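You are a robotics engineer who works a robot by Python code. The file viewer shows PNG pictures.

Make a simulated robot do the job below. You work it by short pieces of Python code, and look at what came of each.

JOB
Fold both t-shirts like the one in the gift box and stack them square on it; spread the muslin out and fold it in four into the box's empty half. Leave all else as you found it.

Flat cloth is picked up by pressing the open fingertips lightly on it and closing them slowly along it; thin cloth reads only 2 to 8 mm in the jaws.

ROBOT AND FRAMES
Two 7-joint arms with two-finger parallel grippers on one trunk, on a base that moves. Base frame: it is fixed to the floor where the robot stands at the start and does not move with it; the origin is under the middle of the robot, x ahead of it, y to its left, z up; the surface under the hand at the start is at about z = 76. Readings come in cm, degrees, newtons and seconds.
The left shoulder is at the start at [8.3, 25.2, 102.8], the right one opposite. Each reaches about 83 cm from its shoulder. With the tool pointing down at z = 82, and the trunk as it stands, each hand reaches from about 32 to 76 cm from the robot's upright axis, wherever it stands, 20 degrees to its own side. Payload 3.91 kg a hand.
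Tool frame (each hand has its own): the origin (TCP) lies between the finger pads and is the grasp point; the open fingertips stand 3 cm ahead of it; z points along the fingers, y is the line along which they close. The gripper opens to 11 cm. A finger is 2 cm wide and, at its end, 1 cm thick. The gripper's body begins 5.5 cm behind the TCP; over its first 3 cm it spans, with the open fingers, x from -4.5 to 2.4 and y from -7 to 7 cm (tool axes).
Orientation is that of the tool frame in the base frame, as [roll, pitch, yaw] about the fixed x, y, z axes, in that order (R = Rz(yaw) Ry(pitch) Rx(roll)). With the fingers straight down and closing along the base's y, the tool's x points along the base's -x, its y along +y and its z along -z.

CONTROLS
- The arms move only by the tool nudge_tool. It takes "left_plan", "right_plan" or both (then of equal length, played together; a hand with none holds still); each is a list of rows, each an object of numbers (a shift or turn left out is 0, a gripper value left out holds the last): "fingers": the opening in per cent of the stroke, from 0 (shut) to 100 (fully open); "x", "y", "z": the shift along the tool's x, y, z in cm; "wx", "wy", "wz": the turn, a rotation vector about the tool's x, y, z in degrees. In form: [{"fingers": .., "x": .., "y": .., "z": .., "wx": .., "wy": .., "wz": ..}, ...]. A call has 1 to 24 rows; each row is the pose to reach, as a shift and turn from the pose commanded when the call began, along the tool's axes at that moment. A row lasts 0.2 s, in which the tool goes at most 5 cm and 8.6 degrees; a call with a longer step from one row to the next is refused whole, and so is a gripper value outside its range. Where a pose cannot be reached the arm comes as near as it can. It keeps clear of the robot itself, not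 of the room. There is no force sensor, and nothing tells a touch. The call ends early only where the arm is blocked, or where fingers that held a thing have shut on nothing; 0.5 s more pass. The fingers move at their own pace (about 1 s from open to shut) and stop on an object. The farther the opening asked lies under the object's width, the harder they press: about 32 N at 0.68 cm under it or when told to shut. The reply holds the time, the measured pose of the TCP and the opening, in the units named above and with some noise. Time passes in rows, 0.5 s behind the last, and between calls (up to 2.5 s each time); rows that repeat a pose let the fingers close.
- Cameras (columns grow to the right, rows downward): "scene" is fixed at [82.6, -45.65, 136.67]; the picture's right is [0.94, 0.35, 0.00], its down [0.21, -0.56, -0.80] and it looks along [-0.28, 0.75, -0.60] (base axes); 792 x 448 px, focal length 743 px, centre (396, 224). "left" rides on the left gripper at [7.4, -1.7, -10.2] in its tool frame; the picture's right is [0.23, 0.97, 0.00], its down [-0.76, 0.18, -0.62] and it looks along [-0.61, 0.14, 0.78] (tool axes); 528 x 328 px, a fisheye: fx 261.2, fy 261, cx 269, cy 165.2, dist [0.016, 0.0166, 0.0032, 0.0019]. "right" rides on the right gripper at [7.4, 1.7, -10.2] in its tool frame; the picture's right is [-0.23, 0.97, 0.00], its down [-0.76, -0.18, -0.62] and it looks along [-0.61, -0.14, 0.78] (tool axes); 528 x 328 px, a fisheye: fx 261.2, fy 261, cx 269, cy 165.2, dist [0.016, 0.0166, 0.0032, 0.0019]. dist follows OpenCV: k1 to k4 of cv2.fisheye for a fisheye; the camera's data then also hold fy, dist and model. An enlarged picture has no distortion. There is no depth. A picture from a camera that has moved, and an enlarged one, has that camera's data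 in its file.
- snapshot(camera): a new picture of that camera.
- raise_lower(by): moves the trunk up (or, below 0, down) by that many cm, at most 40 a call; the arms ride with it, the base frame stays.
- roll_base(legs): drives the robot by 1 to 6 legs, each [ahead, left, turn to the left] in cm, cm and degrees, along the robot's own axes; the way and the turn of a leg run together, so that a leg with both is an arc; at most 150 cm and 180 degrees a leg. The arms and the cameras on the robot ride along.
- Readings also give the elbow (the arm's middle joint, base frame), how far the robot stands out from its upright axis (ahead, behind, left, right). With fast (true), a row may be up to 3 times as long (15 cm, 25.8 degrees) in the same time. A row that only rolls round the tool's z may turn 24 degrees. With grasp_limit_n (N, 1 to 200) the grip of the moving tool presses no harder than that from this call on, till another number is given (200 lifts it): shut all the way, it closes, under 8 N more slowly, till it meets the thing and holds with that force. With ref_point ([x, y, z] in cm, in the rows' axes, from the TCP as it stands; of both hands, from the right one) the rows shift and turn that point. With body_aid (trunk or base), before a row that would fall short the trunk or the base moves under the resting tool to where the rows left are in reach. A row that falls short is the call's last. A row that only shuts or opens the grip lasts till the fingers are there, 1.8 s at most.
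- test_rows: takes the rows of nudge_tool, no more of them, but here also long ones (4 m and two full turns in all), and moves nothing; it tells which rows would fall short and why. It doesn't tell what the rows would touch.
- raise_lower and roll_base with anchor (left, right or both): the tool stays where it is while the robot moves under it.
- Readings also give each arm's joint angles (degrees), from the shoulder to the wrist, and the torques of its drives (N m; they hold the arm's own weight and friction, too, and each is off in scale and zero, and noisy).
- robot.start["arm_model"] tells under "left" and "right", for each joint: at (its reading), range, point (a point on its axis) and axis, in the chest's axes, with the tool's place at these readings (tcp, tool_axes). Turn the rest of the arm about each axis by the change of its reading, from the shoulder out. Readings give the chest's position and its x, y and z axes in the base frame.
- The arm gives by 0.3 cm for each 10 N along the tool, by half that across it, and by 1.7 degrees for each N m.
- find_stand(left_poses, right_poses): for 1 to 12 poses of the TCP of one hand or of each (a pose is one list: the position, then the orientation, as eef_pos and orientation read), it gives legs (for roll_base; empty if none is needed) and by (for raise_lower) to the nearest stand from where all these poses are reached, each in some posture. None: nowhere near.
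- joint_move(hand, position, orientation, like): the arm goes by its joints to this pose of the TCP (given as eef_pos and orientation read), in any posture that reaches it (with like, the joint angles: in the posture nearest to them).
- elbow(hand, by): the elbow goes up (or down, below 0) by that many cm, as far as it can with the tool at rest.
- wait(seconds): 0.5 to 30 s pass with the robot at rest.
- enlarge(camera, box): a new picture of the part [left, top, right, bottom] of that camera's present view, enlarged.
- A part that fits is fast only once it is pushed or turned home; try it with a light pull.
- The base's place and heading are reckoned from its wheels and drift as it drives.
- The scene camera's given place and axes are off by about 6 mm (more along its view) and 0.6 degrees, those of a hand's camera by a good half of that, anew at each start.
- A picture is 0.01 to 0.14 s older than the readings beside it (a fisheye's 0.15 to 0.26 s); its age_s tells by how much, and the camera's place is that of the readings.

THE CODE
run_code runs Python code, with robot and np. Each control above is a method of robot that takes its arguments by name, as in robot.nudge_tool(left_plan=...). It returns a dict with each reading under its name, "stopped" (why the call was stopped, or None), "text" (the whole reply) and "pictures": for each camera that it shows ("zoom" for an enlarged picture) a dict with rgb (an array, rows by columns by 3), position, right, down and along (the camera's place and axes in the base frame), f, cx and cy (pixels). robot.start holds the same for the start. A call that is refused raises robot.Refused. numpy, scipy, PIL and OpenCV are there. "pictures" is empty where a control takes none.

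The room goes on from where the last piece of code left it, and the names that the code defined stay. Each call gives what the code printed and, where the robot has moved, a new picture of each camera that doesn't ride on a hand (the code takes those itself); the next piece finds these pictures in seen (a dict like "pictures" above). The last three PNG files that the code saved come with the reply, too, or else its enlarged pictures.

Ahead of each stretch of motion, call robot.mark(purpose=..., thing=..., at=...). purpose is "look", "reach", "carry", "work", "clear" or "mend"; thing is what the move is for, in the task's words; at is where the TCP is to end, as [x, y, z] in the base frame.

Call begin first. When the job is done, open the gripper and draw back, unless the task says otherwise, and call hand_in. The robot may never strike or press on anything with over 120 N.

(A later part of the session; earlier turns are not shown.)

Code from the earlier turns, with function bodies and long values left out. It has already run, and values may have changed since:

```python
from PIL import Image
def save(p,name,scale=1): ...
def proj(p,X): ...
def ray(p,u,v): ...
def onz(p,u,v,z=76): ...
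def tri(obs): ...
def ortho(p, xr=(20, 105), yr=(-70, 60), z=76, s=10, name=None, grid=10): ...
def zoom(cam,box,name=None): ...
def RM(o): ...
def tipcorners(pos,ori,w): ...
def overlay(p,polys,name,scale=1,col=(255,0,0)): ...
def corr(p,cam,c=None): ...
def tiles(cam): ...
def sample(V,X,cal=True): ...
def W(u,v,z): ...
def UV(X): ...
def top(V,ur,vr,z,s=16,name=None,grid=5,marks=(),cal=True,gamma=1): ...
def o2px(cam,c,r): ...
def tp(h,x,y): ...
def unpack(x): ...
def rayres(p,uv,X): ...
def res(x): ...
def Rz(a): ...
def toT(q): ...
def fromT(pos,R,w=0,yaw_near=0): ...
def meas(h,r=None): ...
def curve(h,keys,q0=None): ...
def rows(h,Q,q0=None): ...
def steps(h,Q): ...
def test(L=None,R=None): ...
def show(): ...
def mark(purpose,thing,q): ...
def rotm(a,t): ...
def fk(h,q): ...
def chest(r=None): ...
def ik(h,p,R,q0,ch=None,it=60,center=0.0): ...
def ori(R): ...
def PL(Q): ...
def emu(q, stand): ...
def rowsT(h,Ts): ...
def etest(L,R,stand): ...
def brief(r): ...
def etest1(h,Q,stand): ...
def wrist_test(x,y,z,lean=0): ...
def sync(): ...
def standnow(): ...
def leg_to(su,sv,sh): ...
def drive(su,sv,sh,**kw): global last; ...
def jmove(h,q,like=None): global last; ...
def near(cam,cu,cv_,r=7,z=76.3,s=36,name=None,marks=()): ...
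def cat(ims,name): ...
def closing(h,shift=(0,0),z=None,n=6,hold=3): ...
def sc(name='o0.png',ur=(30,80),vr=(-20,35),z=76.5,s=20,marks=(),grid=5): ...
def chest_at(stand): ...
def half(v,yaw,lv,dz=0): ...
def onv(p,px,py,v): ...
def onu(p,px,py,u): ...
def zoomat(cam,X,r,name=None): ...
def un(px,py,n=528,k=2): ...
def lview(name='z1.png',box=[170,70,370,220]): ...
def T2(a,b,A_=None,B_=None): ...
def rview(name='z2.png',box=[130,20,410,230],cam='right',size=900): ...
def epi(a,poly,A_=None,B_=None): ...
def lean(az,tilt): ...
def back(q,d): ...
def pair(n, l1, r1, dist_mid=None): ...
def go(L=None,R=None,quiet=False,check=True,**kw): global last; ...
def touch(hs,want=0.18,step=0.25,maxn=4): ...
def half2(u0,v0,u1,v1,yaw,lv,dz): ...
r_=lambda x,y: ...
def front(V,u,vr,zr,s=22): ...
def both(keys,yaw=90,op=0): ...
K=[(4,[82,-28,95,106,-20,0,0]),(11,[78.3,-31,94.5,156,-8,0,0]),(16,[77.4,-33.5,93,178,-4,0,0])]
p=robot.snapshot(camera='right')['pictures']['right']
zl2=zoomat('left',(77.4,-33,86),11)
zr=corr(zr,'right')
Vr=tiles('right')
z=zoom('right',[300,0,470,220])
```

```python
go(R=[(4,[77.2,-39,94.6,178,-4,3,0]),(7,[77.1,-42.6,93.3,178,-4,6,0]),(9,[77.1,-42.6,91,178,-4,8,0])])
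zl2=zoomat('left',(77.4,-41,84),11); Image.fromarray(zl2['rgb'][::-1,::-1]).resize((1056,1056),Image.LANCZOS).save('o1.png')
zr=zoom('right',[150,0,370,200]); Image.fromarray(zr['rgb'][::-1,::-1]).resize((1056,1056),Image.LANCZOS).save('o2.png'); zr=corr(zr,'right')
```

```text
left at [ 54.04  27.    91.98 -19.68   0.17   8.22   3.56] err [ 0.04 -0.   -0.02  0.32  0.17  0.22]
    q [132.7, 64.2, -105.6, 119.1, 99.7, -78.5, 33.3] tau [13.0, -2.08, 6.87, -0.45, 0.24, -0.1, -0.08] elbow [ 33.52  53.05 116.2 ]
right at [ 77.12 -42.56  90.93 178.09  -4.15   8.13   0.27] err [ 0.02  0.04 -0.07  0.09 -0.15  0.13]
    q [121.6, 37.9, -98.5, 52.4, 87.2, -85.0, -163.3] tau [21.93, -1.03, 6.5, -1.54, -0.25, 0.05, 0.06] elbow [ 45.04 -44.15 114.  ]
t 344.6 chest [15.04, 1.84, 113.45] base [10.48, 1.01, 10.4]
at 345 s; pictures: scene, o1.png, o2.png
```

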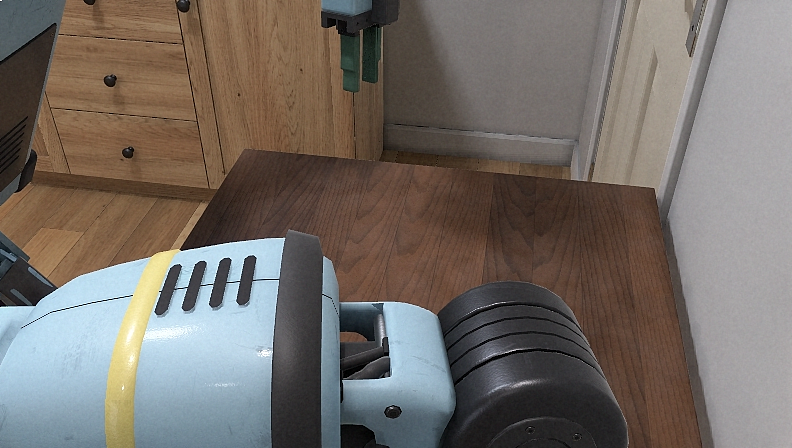

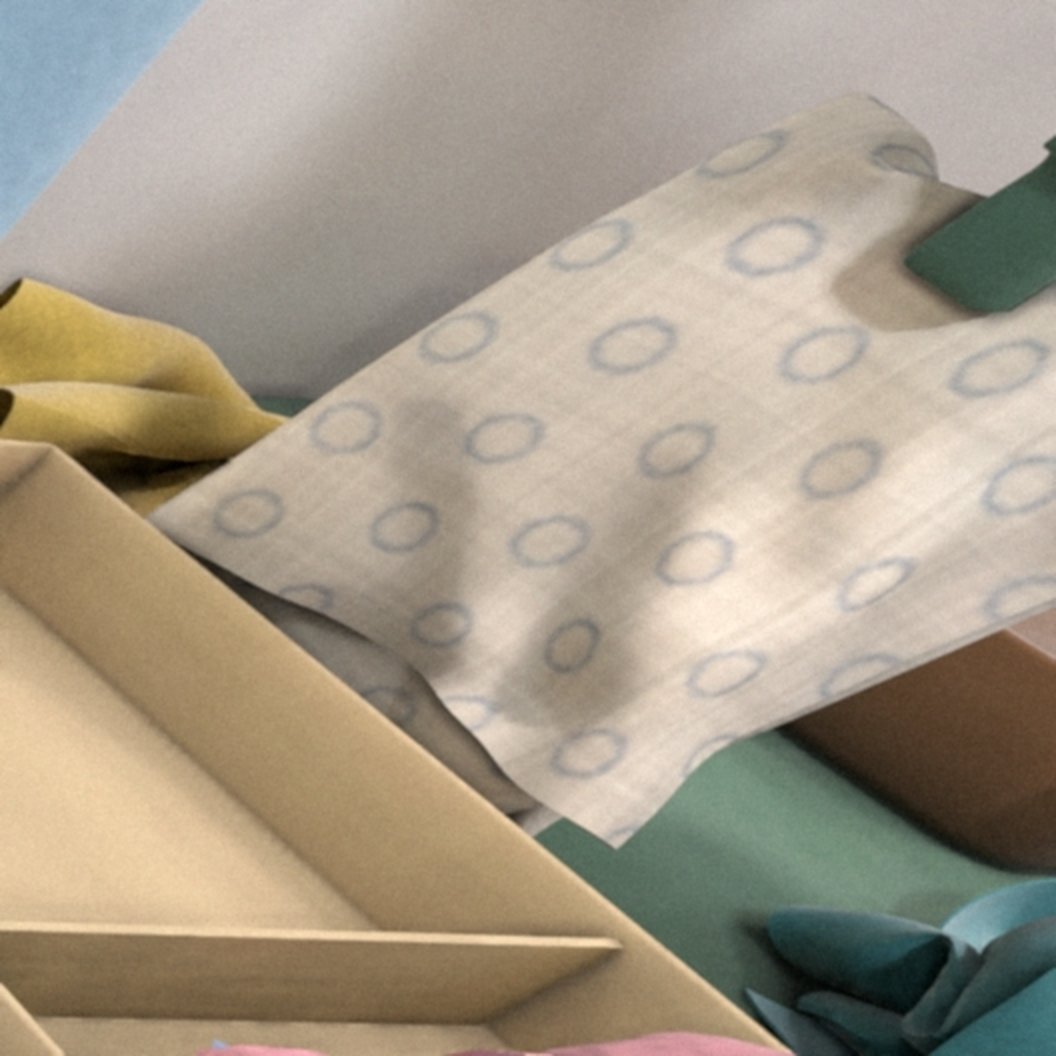

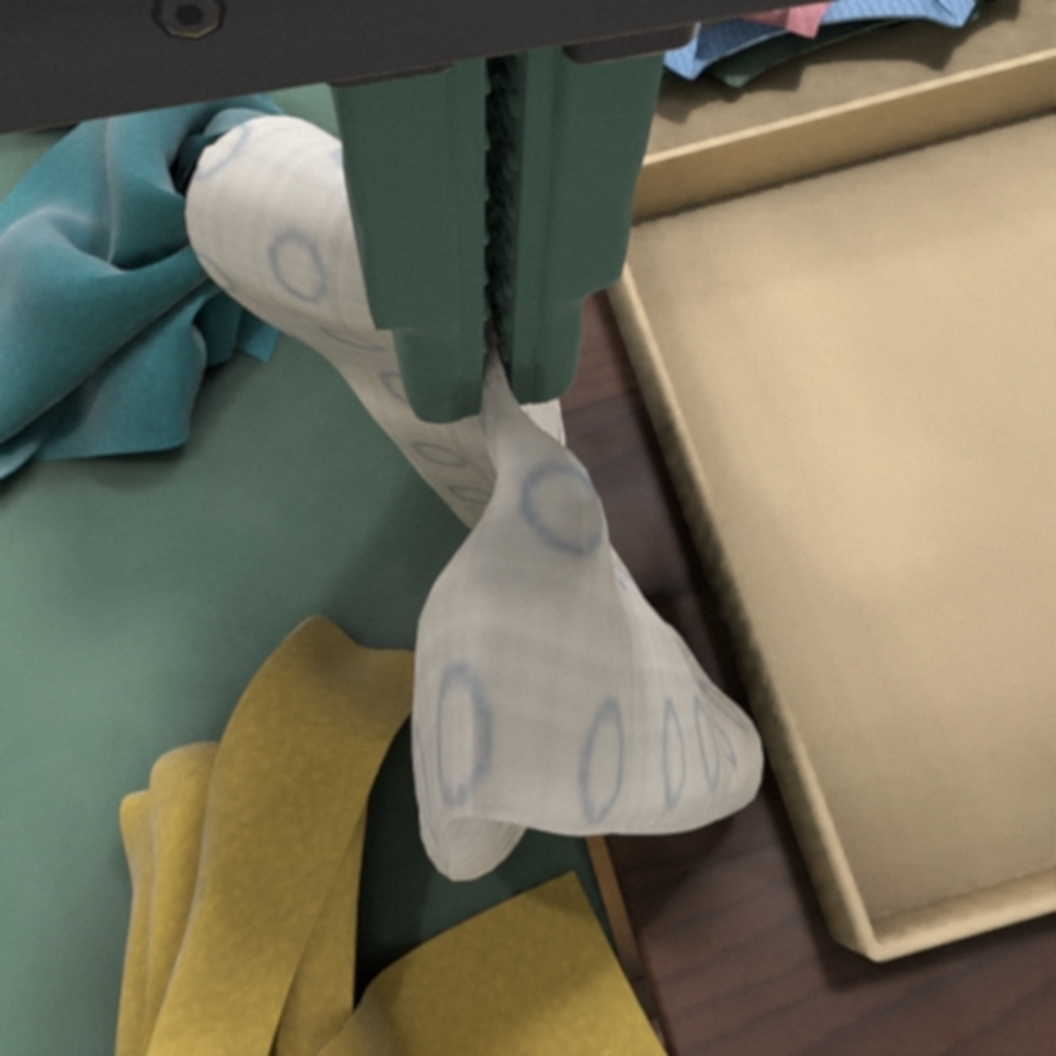

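```python
mark('carry','folded muslin',[77.3,-23.4,77.8,178,-4,27,0])
go(R=[(2,[77.1,-41.5,89.3,178,-4,9,0]),(5,[77.1,-37.5,87,178,-4,12,0]),(9,[77.2,-31.5,83.8,178,-4,18,0]),(13,[77.3,-26,80.3,178,-4,25,0]),(16,[77.3,-23.4,77.8,178,-4,27,0])])
zl2=zoomat('left',(77.4,-28,78),11); Image.fromarray(zl2['rgb'][::-1,::-1]).resize((1056,1056),Image.LANCZOS).save('o1.png')
p=robot.snapshot(camera='right')['pictures']['right']; Image.fromarray(p['rgb'][::-1,::-1]).resize((1320,820),Image.LANCZOS).save('o0.png')
Vr=tiles('right'); top(Vr,(64,90),(-42,-14),76.7,s=32,name='o2.png')
```

```text
left at [ 54.03  26.99  91.98 -19.68   0.17   8.22   3.56] err [ 0.03 -0.01 -0.02  0.32  0.17  0.22]
    q [132.7, 64.2, -105.7, 119.1, 99.7, -78.5, 33.3] tau [12.69, -2.04, 7.23, -0.41, 0.26, -0.13, -0.16] elbow [ 33.52  53.05 116.2 ]
right at [ 77.32 -23.4   77.83 177.88  -4.3   26.9    0.27] err [ 0.02  0.    0.03 -0.12 -0.3  -0.1 ]
    q [109.5, 7.2, -108.2, 41.3, 74.6, -84.0, -138.5] tau [22.52, -0.85, 4.82, -2.22, -0.5, -0.24, 0.0] elbow [ 49.8  -27.35 106.81]
t 348.7 chest [15.03, 1.83, 113.47] base [10.48, 1.01, 10.4]
at 349 s; pictures: scene, o1.png, o0.png, o2.png
```

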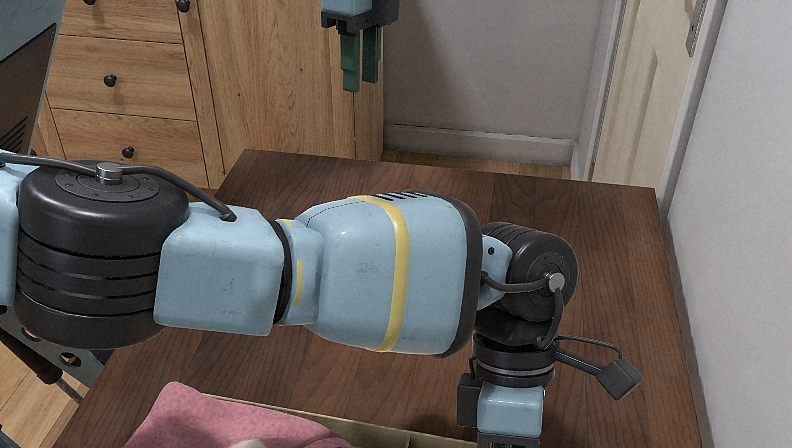

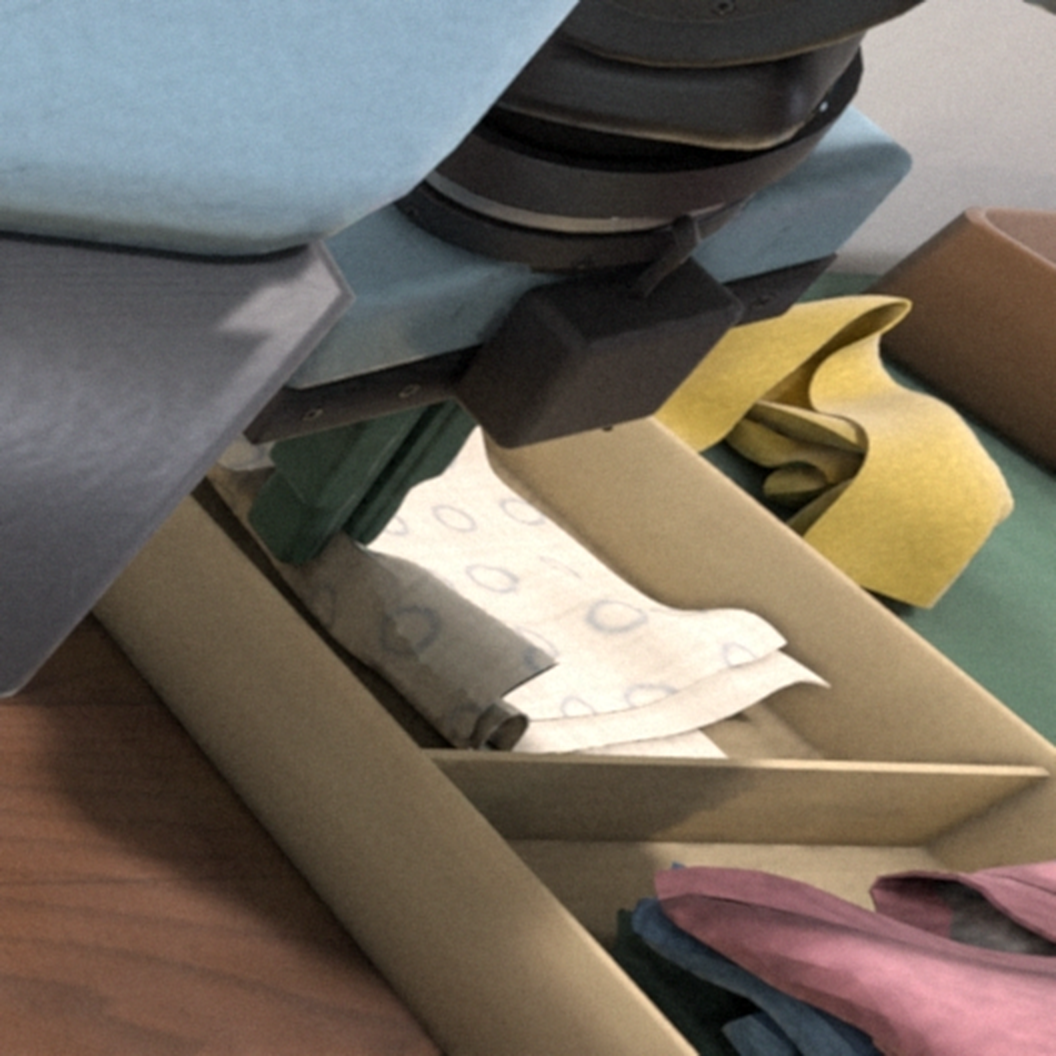

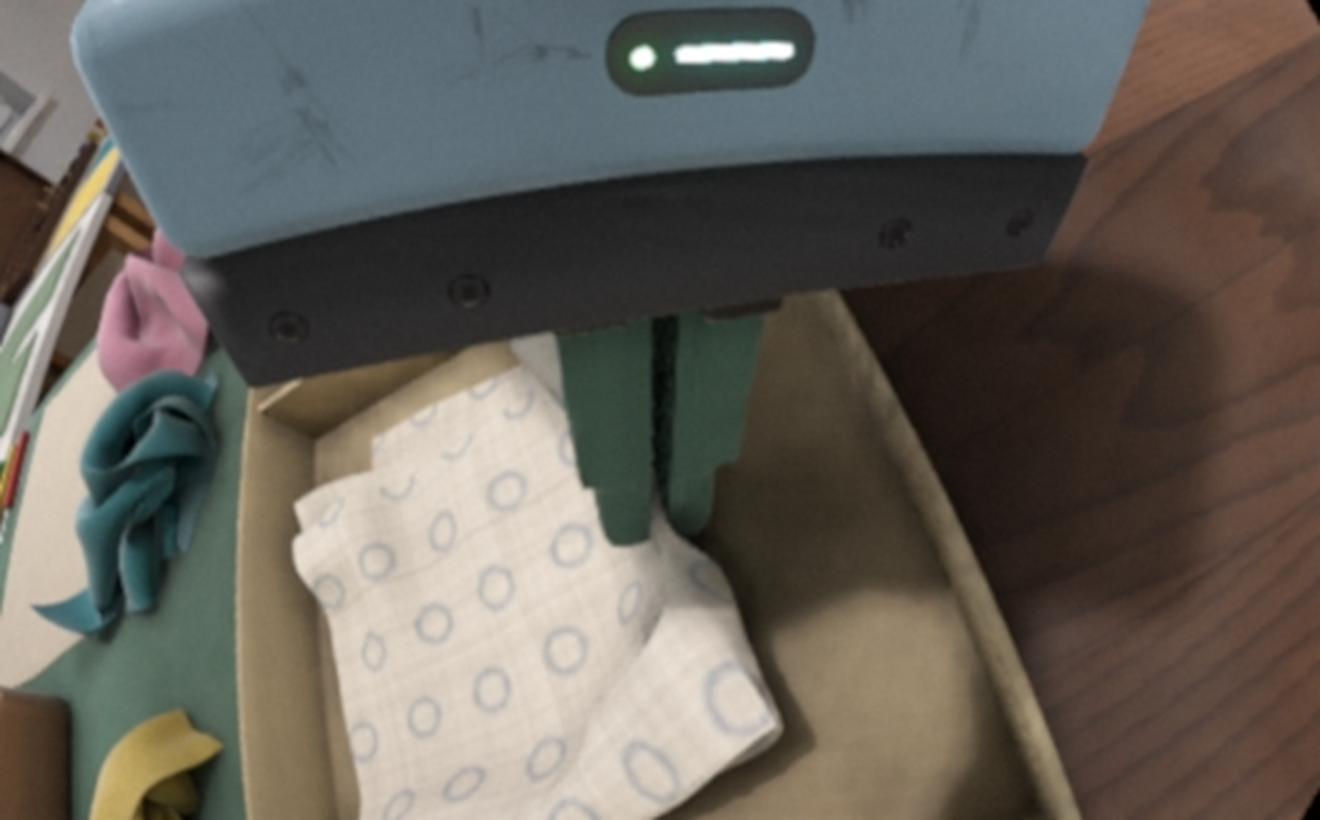

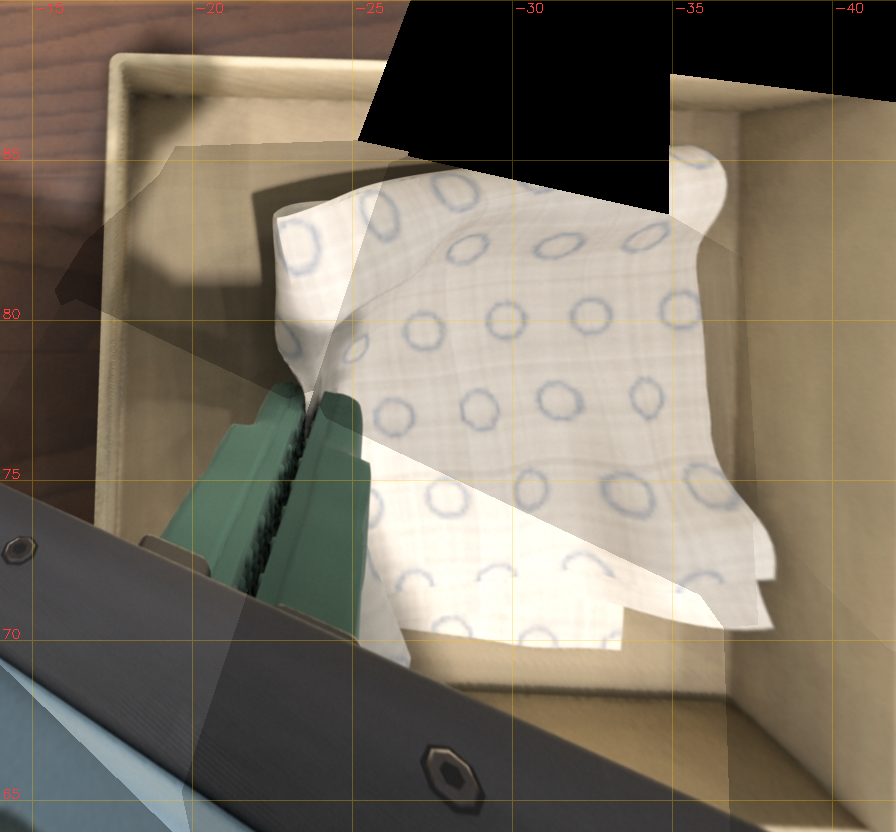

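```python
mark('clear','folded muslin',[76,-25,93,150,-6,3,3])
go(R=[(1,[77.3,-23.3,77.85,178,-4,27,1.7]),(2,[77.3,-23.1,77.85,178,-4,26,1.7]),(5,[77.3,-21.2,77.9,178,-4,12,1.7]),(7,[77.3,-21.0,81.5,178,-4,7,1.7]),(13,[75,-26,91,172,-4,2,3])])
zl2=zoomat('left',(77.4,-28,78),11); Image.fromarray(zl2['rgb'][::-1,::-1]).resize((1056,1056),Image.LANCZOS).save('o1.png')
p=robot.snapshot(camera='right')['pictures']['right']; Image.fromarray(p['rgb'][::-1,::-1]).resize((1320,820),Image.LANCZOS).save('o0.png')
Vr=tiles('right'); top(Vr,(64,90),(-42,-14),76.7,s=32,name='o2.png')
```

```text
left at [ 54.03  27.    91.97 -19.68   0.17   8.22   3.56] err [ 0.03  0.   -0.03  0.32  0.17  0.22]
    q [132.7, 64.2, -105.6, 119.1, 99.7, -78.5, 33.3] tau [13.2, -2.45, 7.15, -0.29, 0.3, -0.21, -0.1] elbow [ 33.52  53.05 116.2 ]
right at [ 74.96 -25.95  90.97 171.84  -4.04   2.09   3.05] err [-0.04  0.05 -0.03 -0.16 -0.04  0.09]
    q [121.1, 31.6, -95.6, 67.9, 90.0, -85.6, -135.3] tau [22.26, -0.67, 8.36, -1.88, -0.22, -0.05, 0.1] elbow [ 46.85 -40.94 114.  ]
t 351.7 chest [15.03, 1.84, 113.45] base [10.48, 1.01, 10.4]
at 352 s; pictures: scene, o1.png, o0.png, o2.png
```

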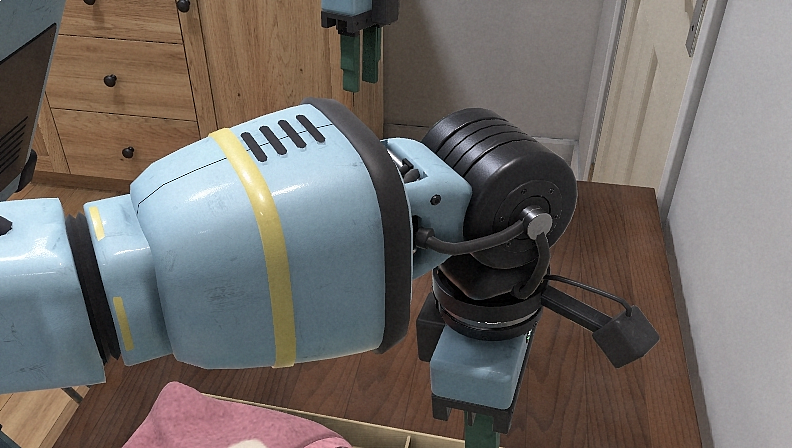

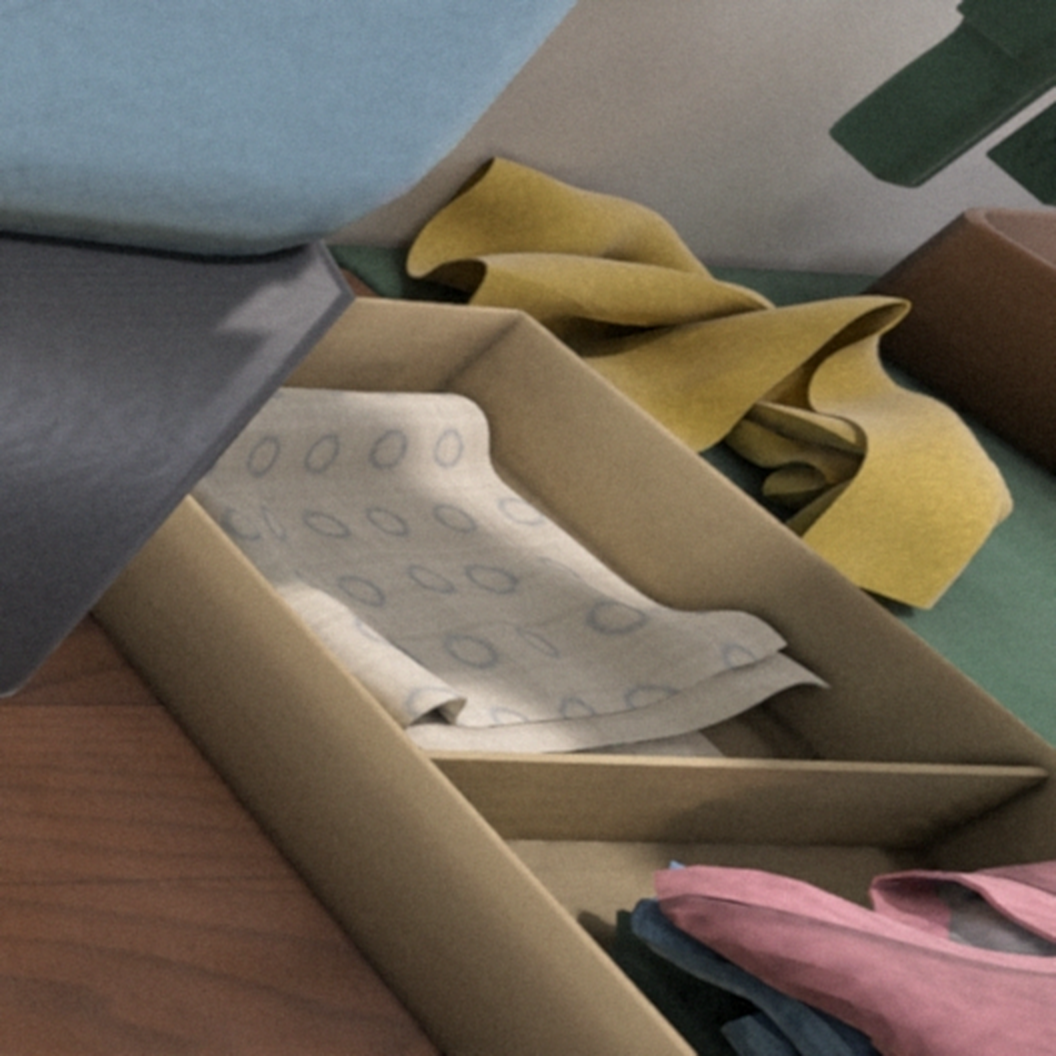

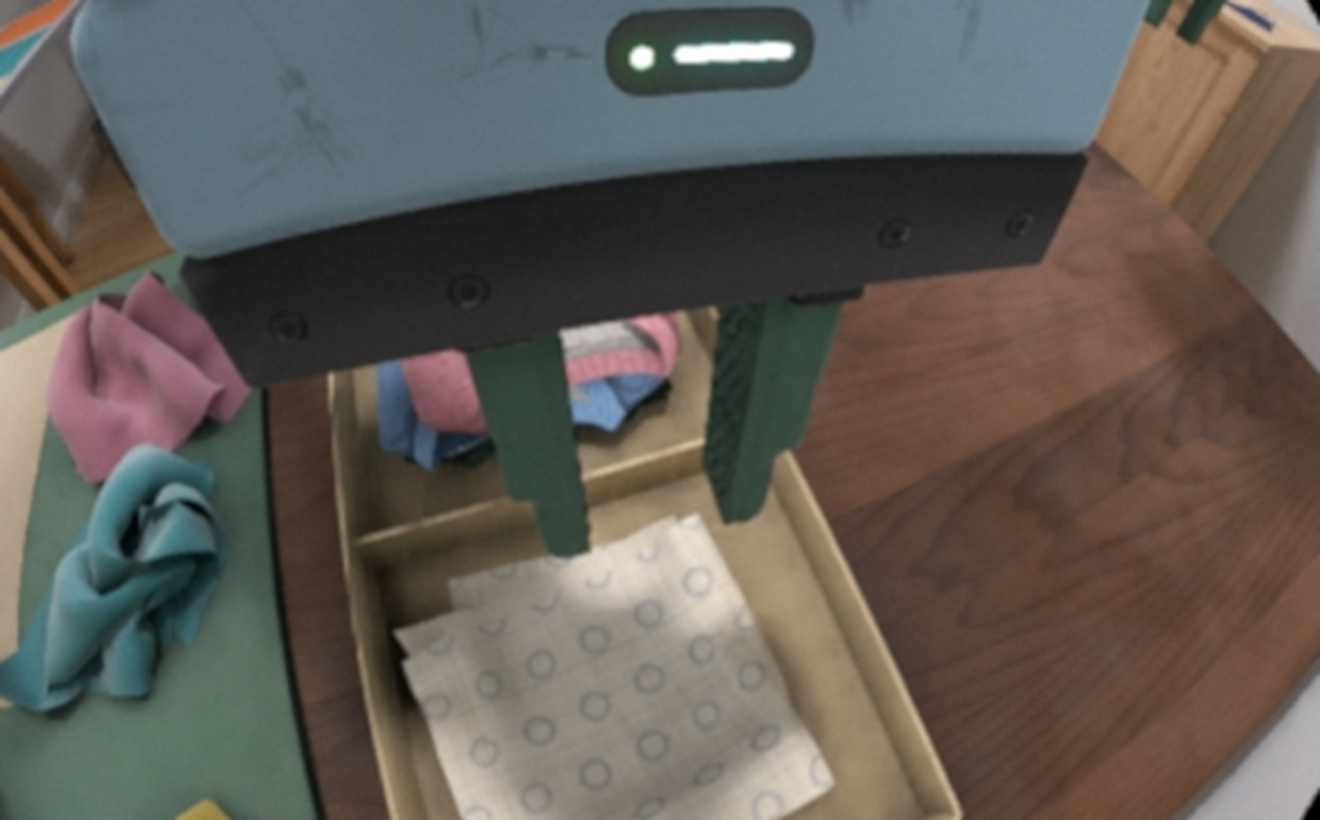

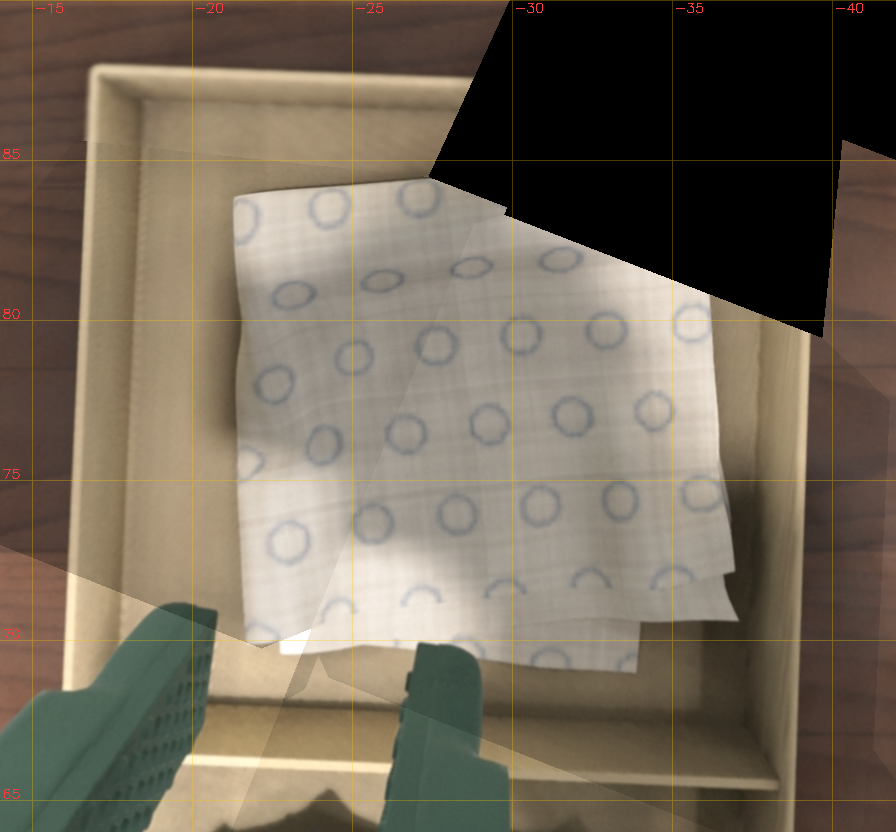

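```python
A=zoomat('left',(71.5,-35,77.5),4.5); Image.fromarray(A['rgb'][::-1,::-1]).resize((1056,1056),Image.LANCZOS).save('o0.png')
B=zoomat('right',(71.5,-34,77.5),5); Image.fromarray(B['rgb'][::-1,::-1]).resize((1056,1056),Image.LANCZOS).save('o1.png')
C=zoomat('right',(71,-23,77.5),5); Image.fromarray(C['rgb'][::-1,::-1]).resize((1056,1056),Image.LANCZOS).save('o2.png')
print(UV(B['position']))
```

```text
[ 81.39 -28.3  105.09]
at 352 s; pictures: o0.png, o1.png, o2.png
```

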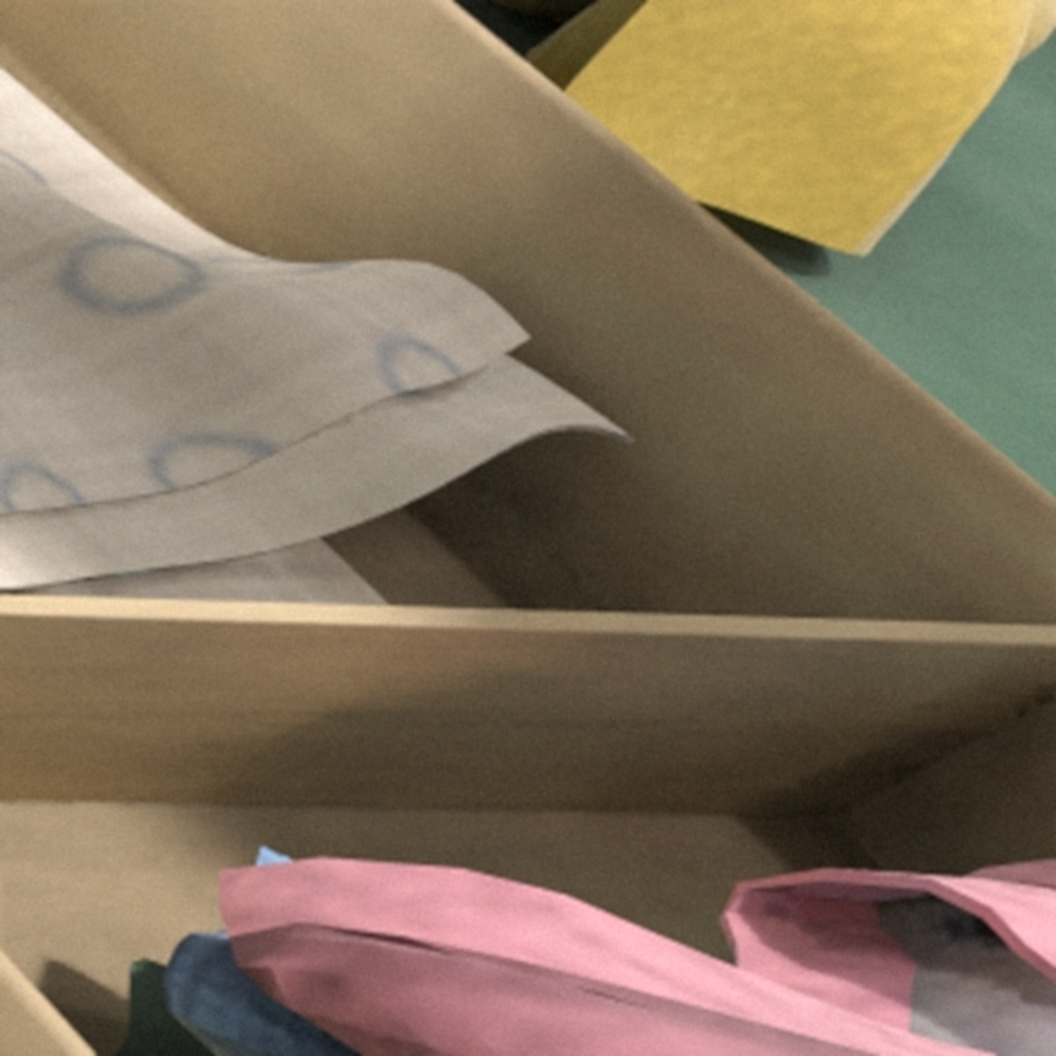

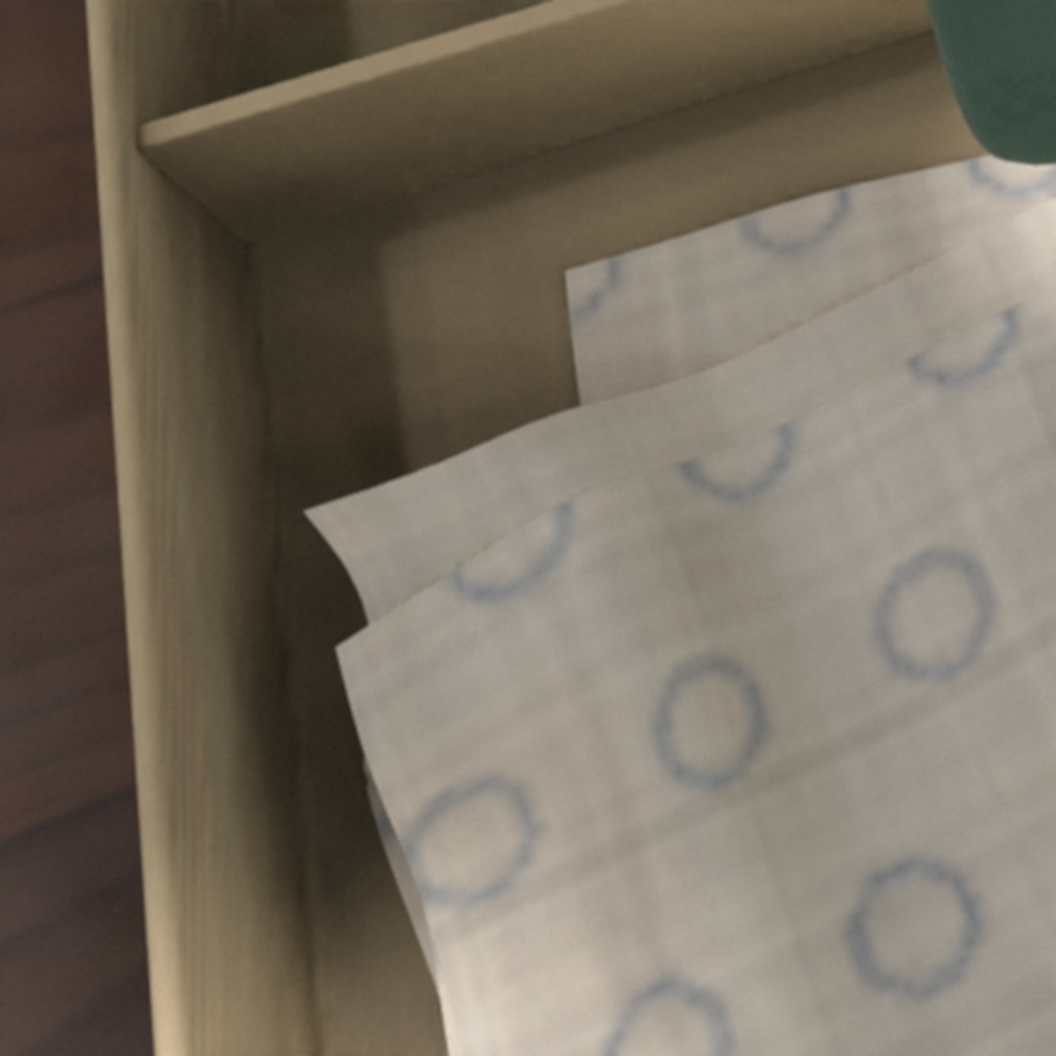

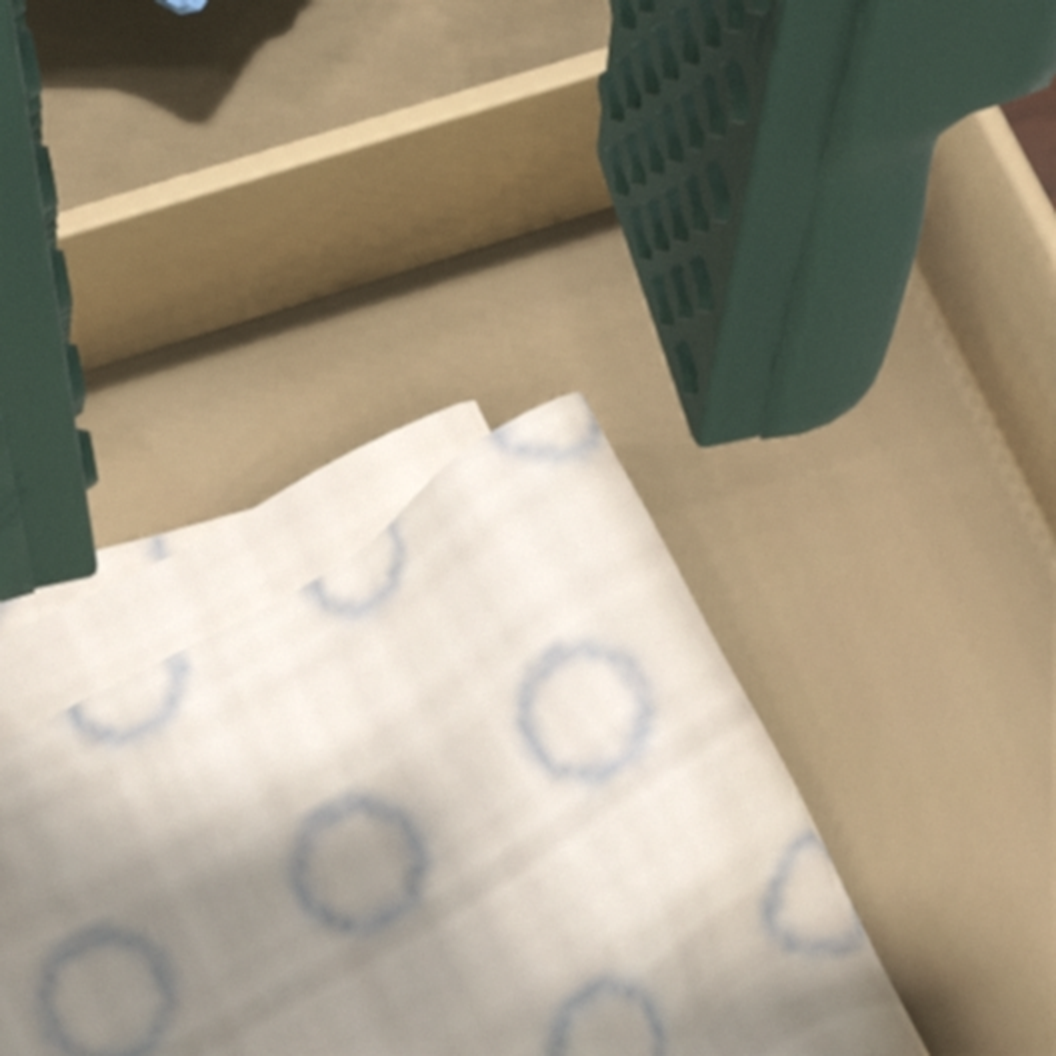

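```python
print('L4',T2(un(530,338),un(337,648)))
print('L3',T2(un(634,439),un(305,511)))
print('L1',UV(onz(B,*un(566,270),76.4)))
print('L1 edge by left cam',UV(onz(A,*un(322,537),76.4)),UV(onz(A,*un(388,603),76.4)))
print('floor corner',T2(un(850,812),un(250,243)), UV(onz(B,*un(250,243),76.3)))
print('divider top R',UV(onz(B,*un(140,140),79.6)),'rim inner',UV(onz(B,*un(160,600),80.2)))
z=zoom('right',[270,0,400,110]); Image.fromarray(z['rgb'][::-1,::-1]).resize((900,900),Image.LANCZOS).save('o0.png')
```

```text
L4 (array([ 73.15, -36.09,  79.01]), array([0.23, 0.23]))
L3 (array([ 71.64, -36.26,  78.84]), array([0.22, 0.22]))
L1 [ 68.87 -33.9   76.4 ]
L1 edge by left cam [ 72.27 -34.91  76.4 ] [ 71.18 -34.82  76.4 ]
floor corner (array([ 67.47, -37.14,  76.99]), array([0.01, 0.01])) [ 67.12 -37.36  76.3 ]
divider top R [ 67.15 -37.29  79.6 ] rim inner [ 72.28 -37.37  80.2 ]
at 352 s; pictures: o0.png
```

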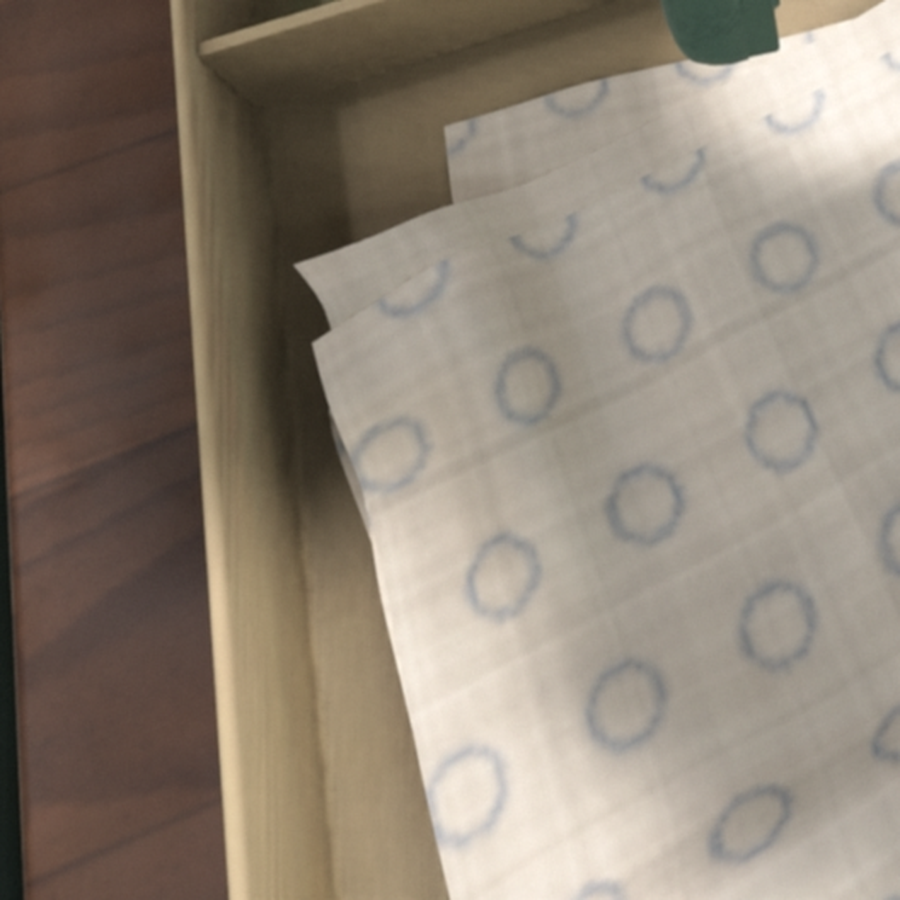

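```python
qC=[72.8,-35.3,77.0,88,-5,0,3.8]
mark('mend','muslin, upper corners',qC)
go(R=[(7,[73.6,-32,87,128,-4,1,3.6]),(14,[72.8,-35.3,81.5,88,-5,0,3.8])])
B=zoomat('right',(73,-34,77.5),7); Image.fromarray(B['rgb'][::-1,::-1]).resize((1056,1056),Image.LANCZOS).save('o1.png')
Vr=tiles('right'); top(Vr,(64,90),(-42,-18),76.6,s=32,name='o2.png')
```

```text
left at [ 54.04  27.    91.98 -19.68   0.17   8.22   3.56] err [ 0.04 -0.   -0.02  0.32  0.17  0.22]
    q [132.7, 64.2, -105.7, 119.1, 99.7, -78.5, 33.3] tau [12.93, -2.99, 6.94, -0.3, 0.38, -0.14, -0.17] elbow [ 33.52  53.05 116.2 ]
right at [ 72.83 -35.27  81.51  87.79  -5.01  -0.11   3.65] err [ 0.03  0.03  0.01 -0.21 -0.01 -0.11]
    q [111.9, 43.7, -96.5, 71.5, 86.9, -74.2, -59.1] tau [19.97, 0.88, 8.28, -1.15, -0.23, 0.09, 0.01] elbow [ 42.9  -46.94 109.5 ]
t 355.0 chest [15.03, 1.84, 113.47] base [10.48, 1.01, 10.4]
at 355 s; pictures: scene, o1.png, o2.png
```

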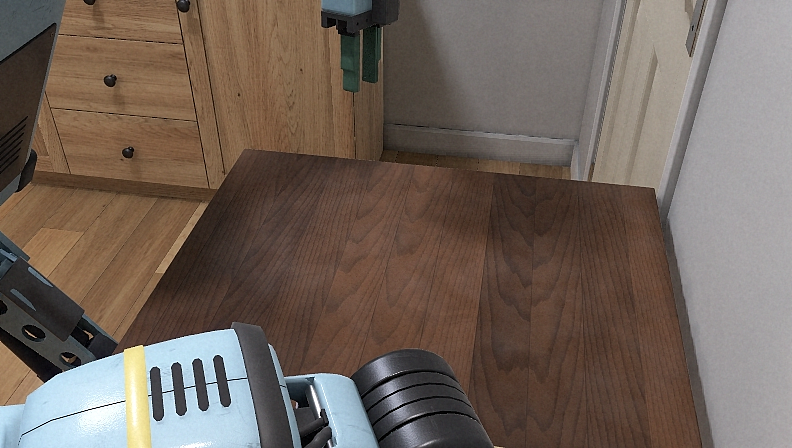

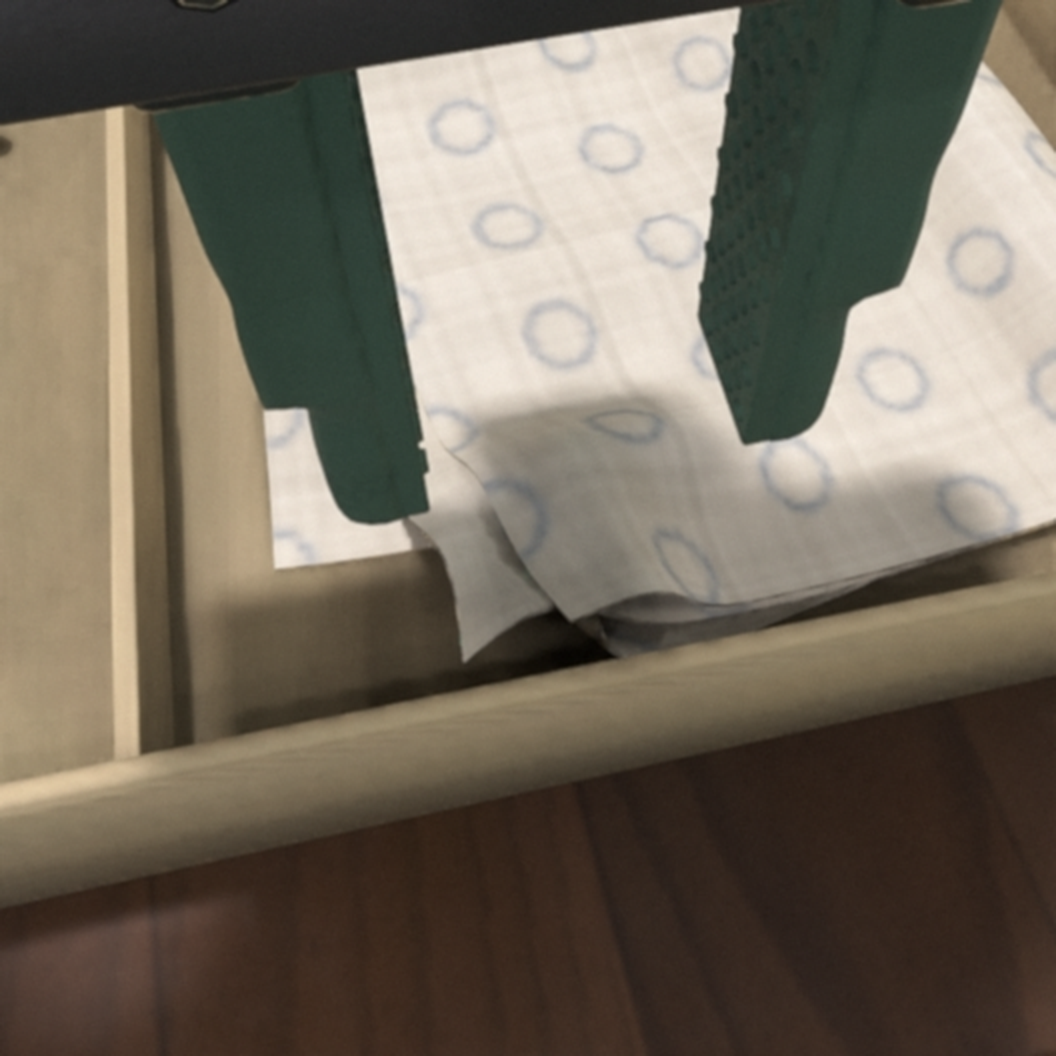

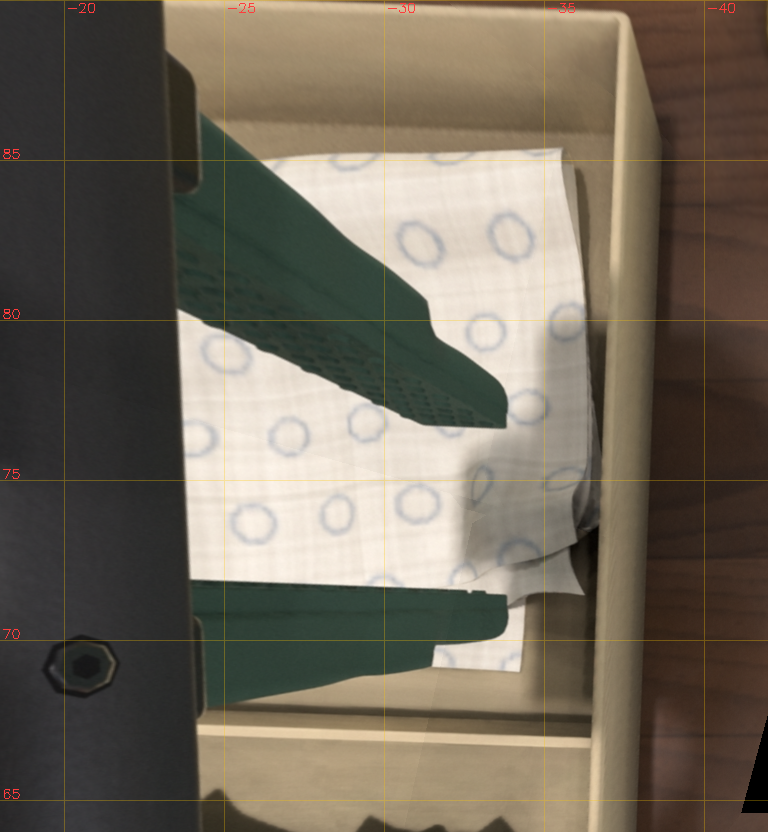

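```python
def bright(im,g=0.6,size=1100):
    x=im.astype(float)/255; lo,hi=np.percentile(x,0.5),np.percentile(x,99.5); x=np.clip((x-lo)/(hi-lo),0,1)**g
    return Image.fromarray((255*x).astype(np.uint8)).resize((size,size),Image.LANCZOS)
zs=[zoomat('right',(74.5,-36,77.3),3.6) for i in range(4)]
B=zs[0]; bright(np.mean([z['rgb'][::-1,::-1] for z in zs],0)).save('o0.png')
zs=[zoomat('right',(82,-35.5,77.3),4.5) for i in range(3)]
C=zs[0]; bright(np.mean([z['rgb'][::-1,::-1] for z in zs],0),g=0.9).save('o1.png')
```

```text
at 355 s; pictures: o0.png, o1.png
```

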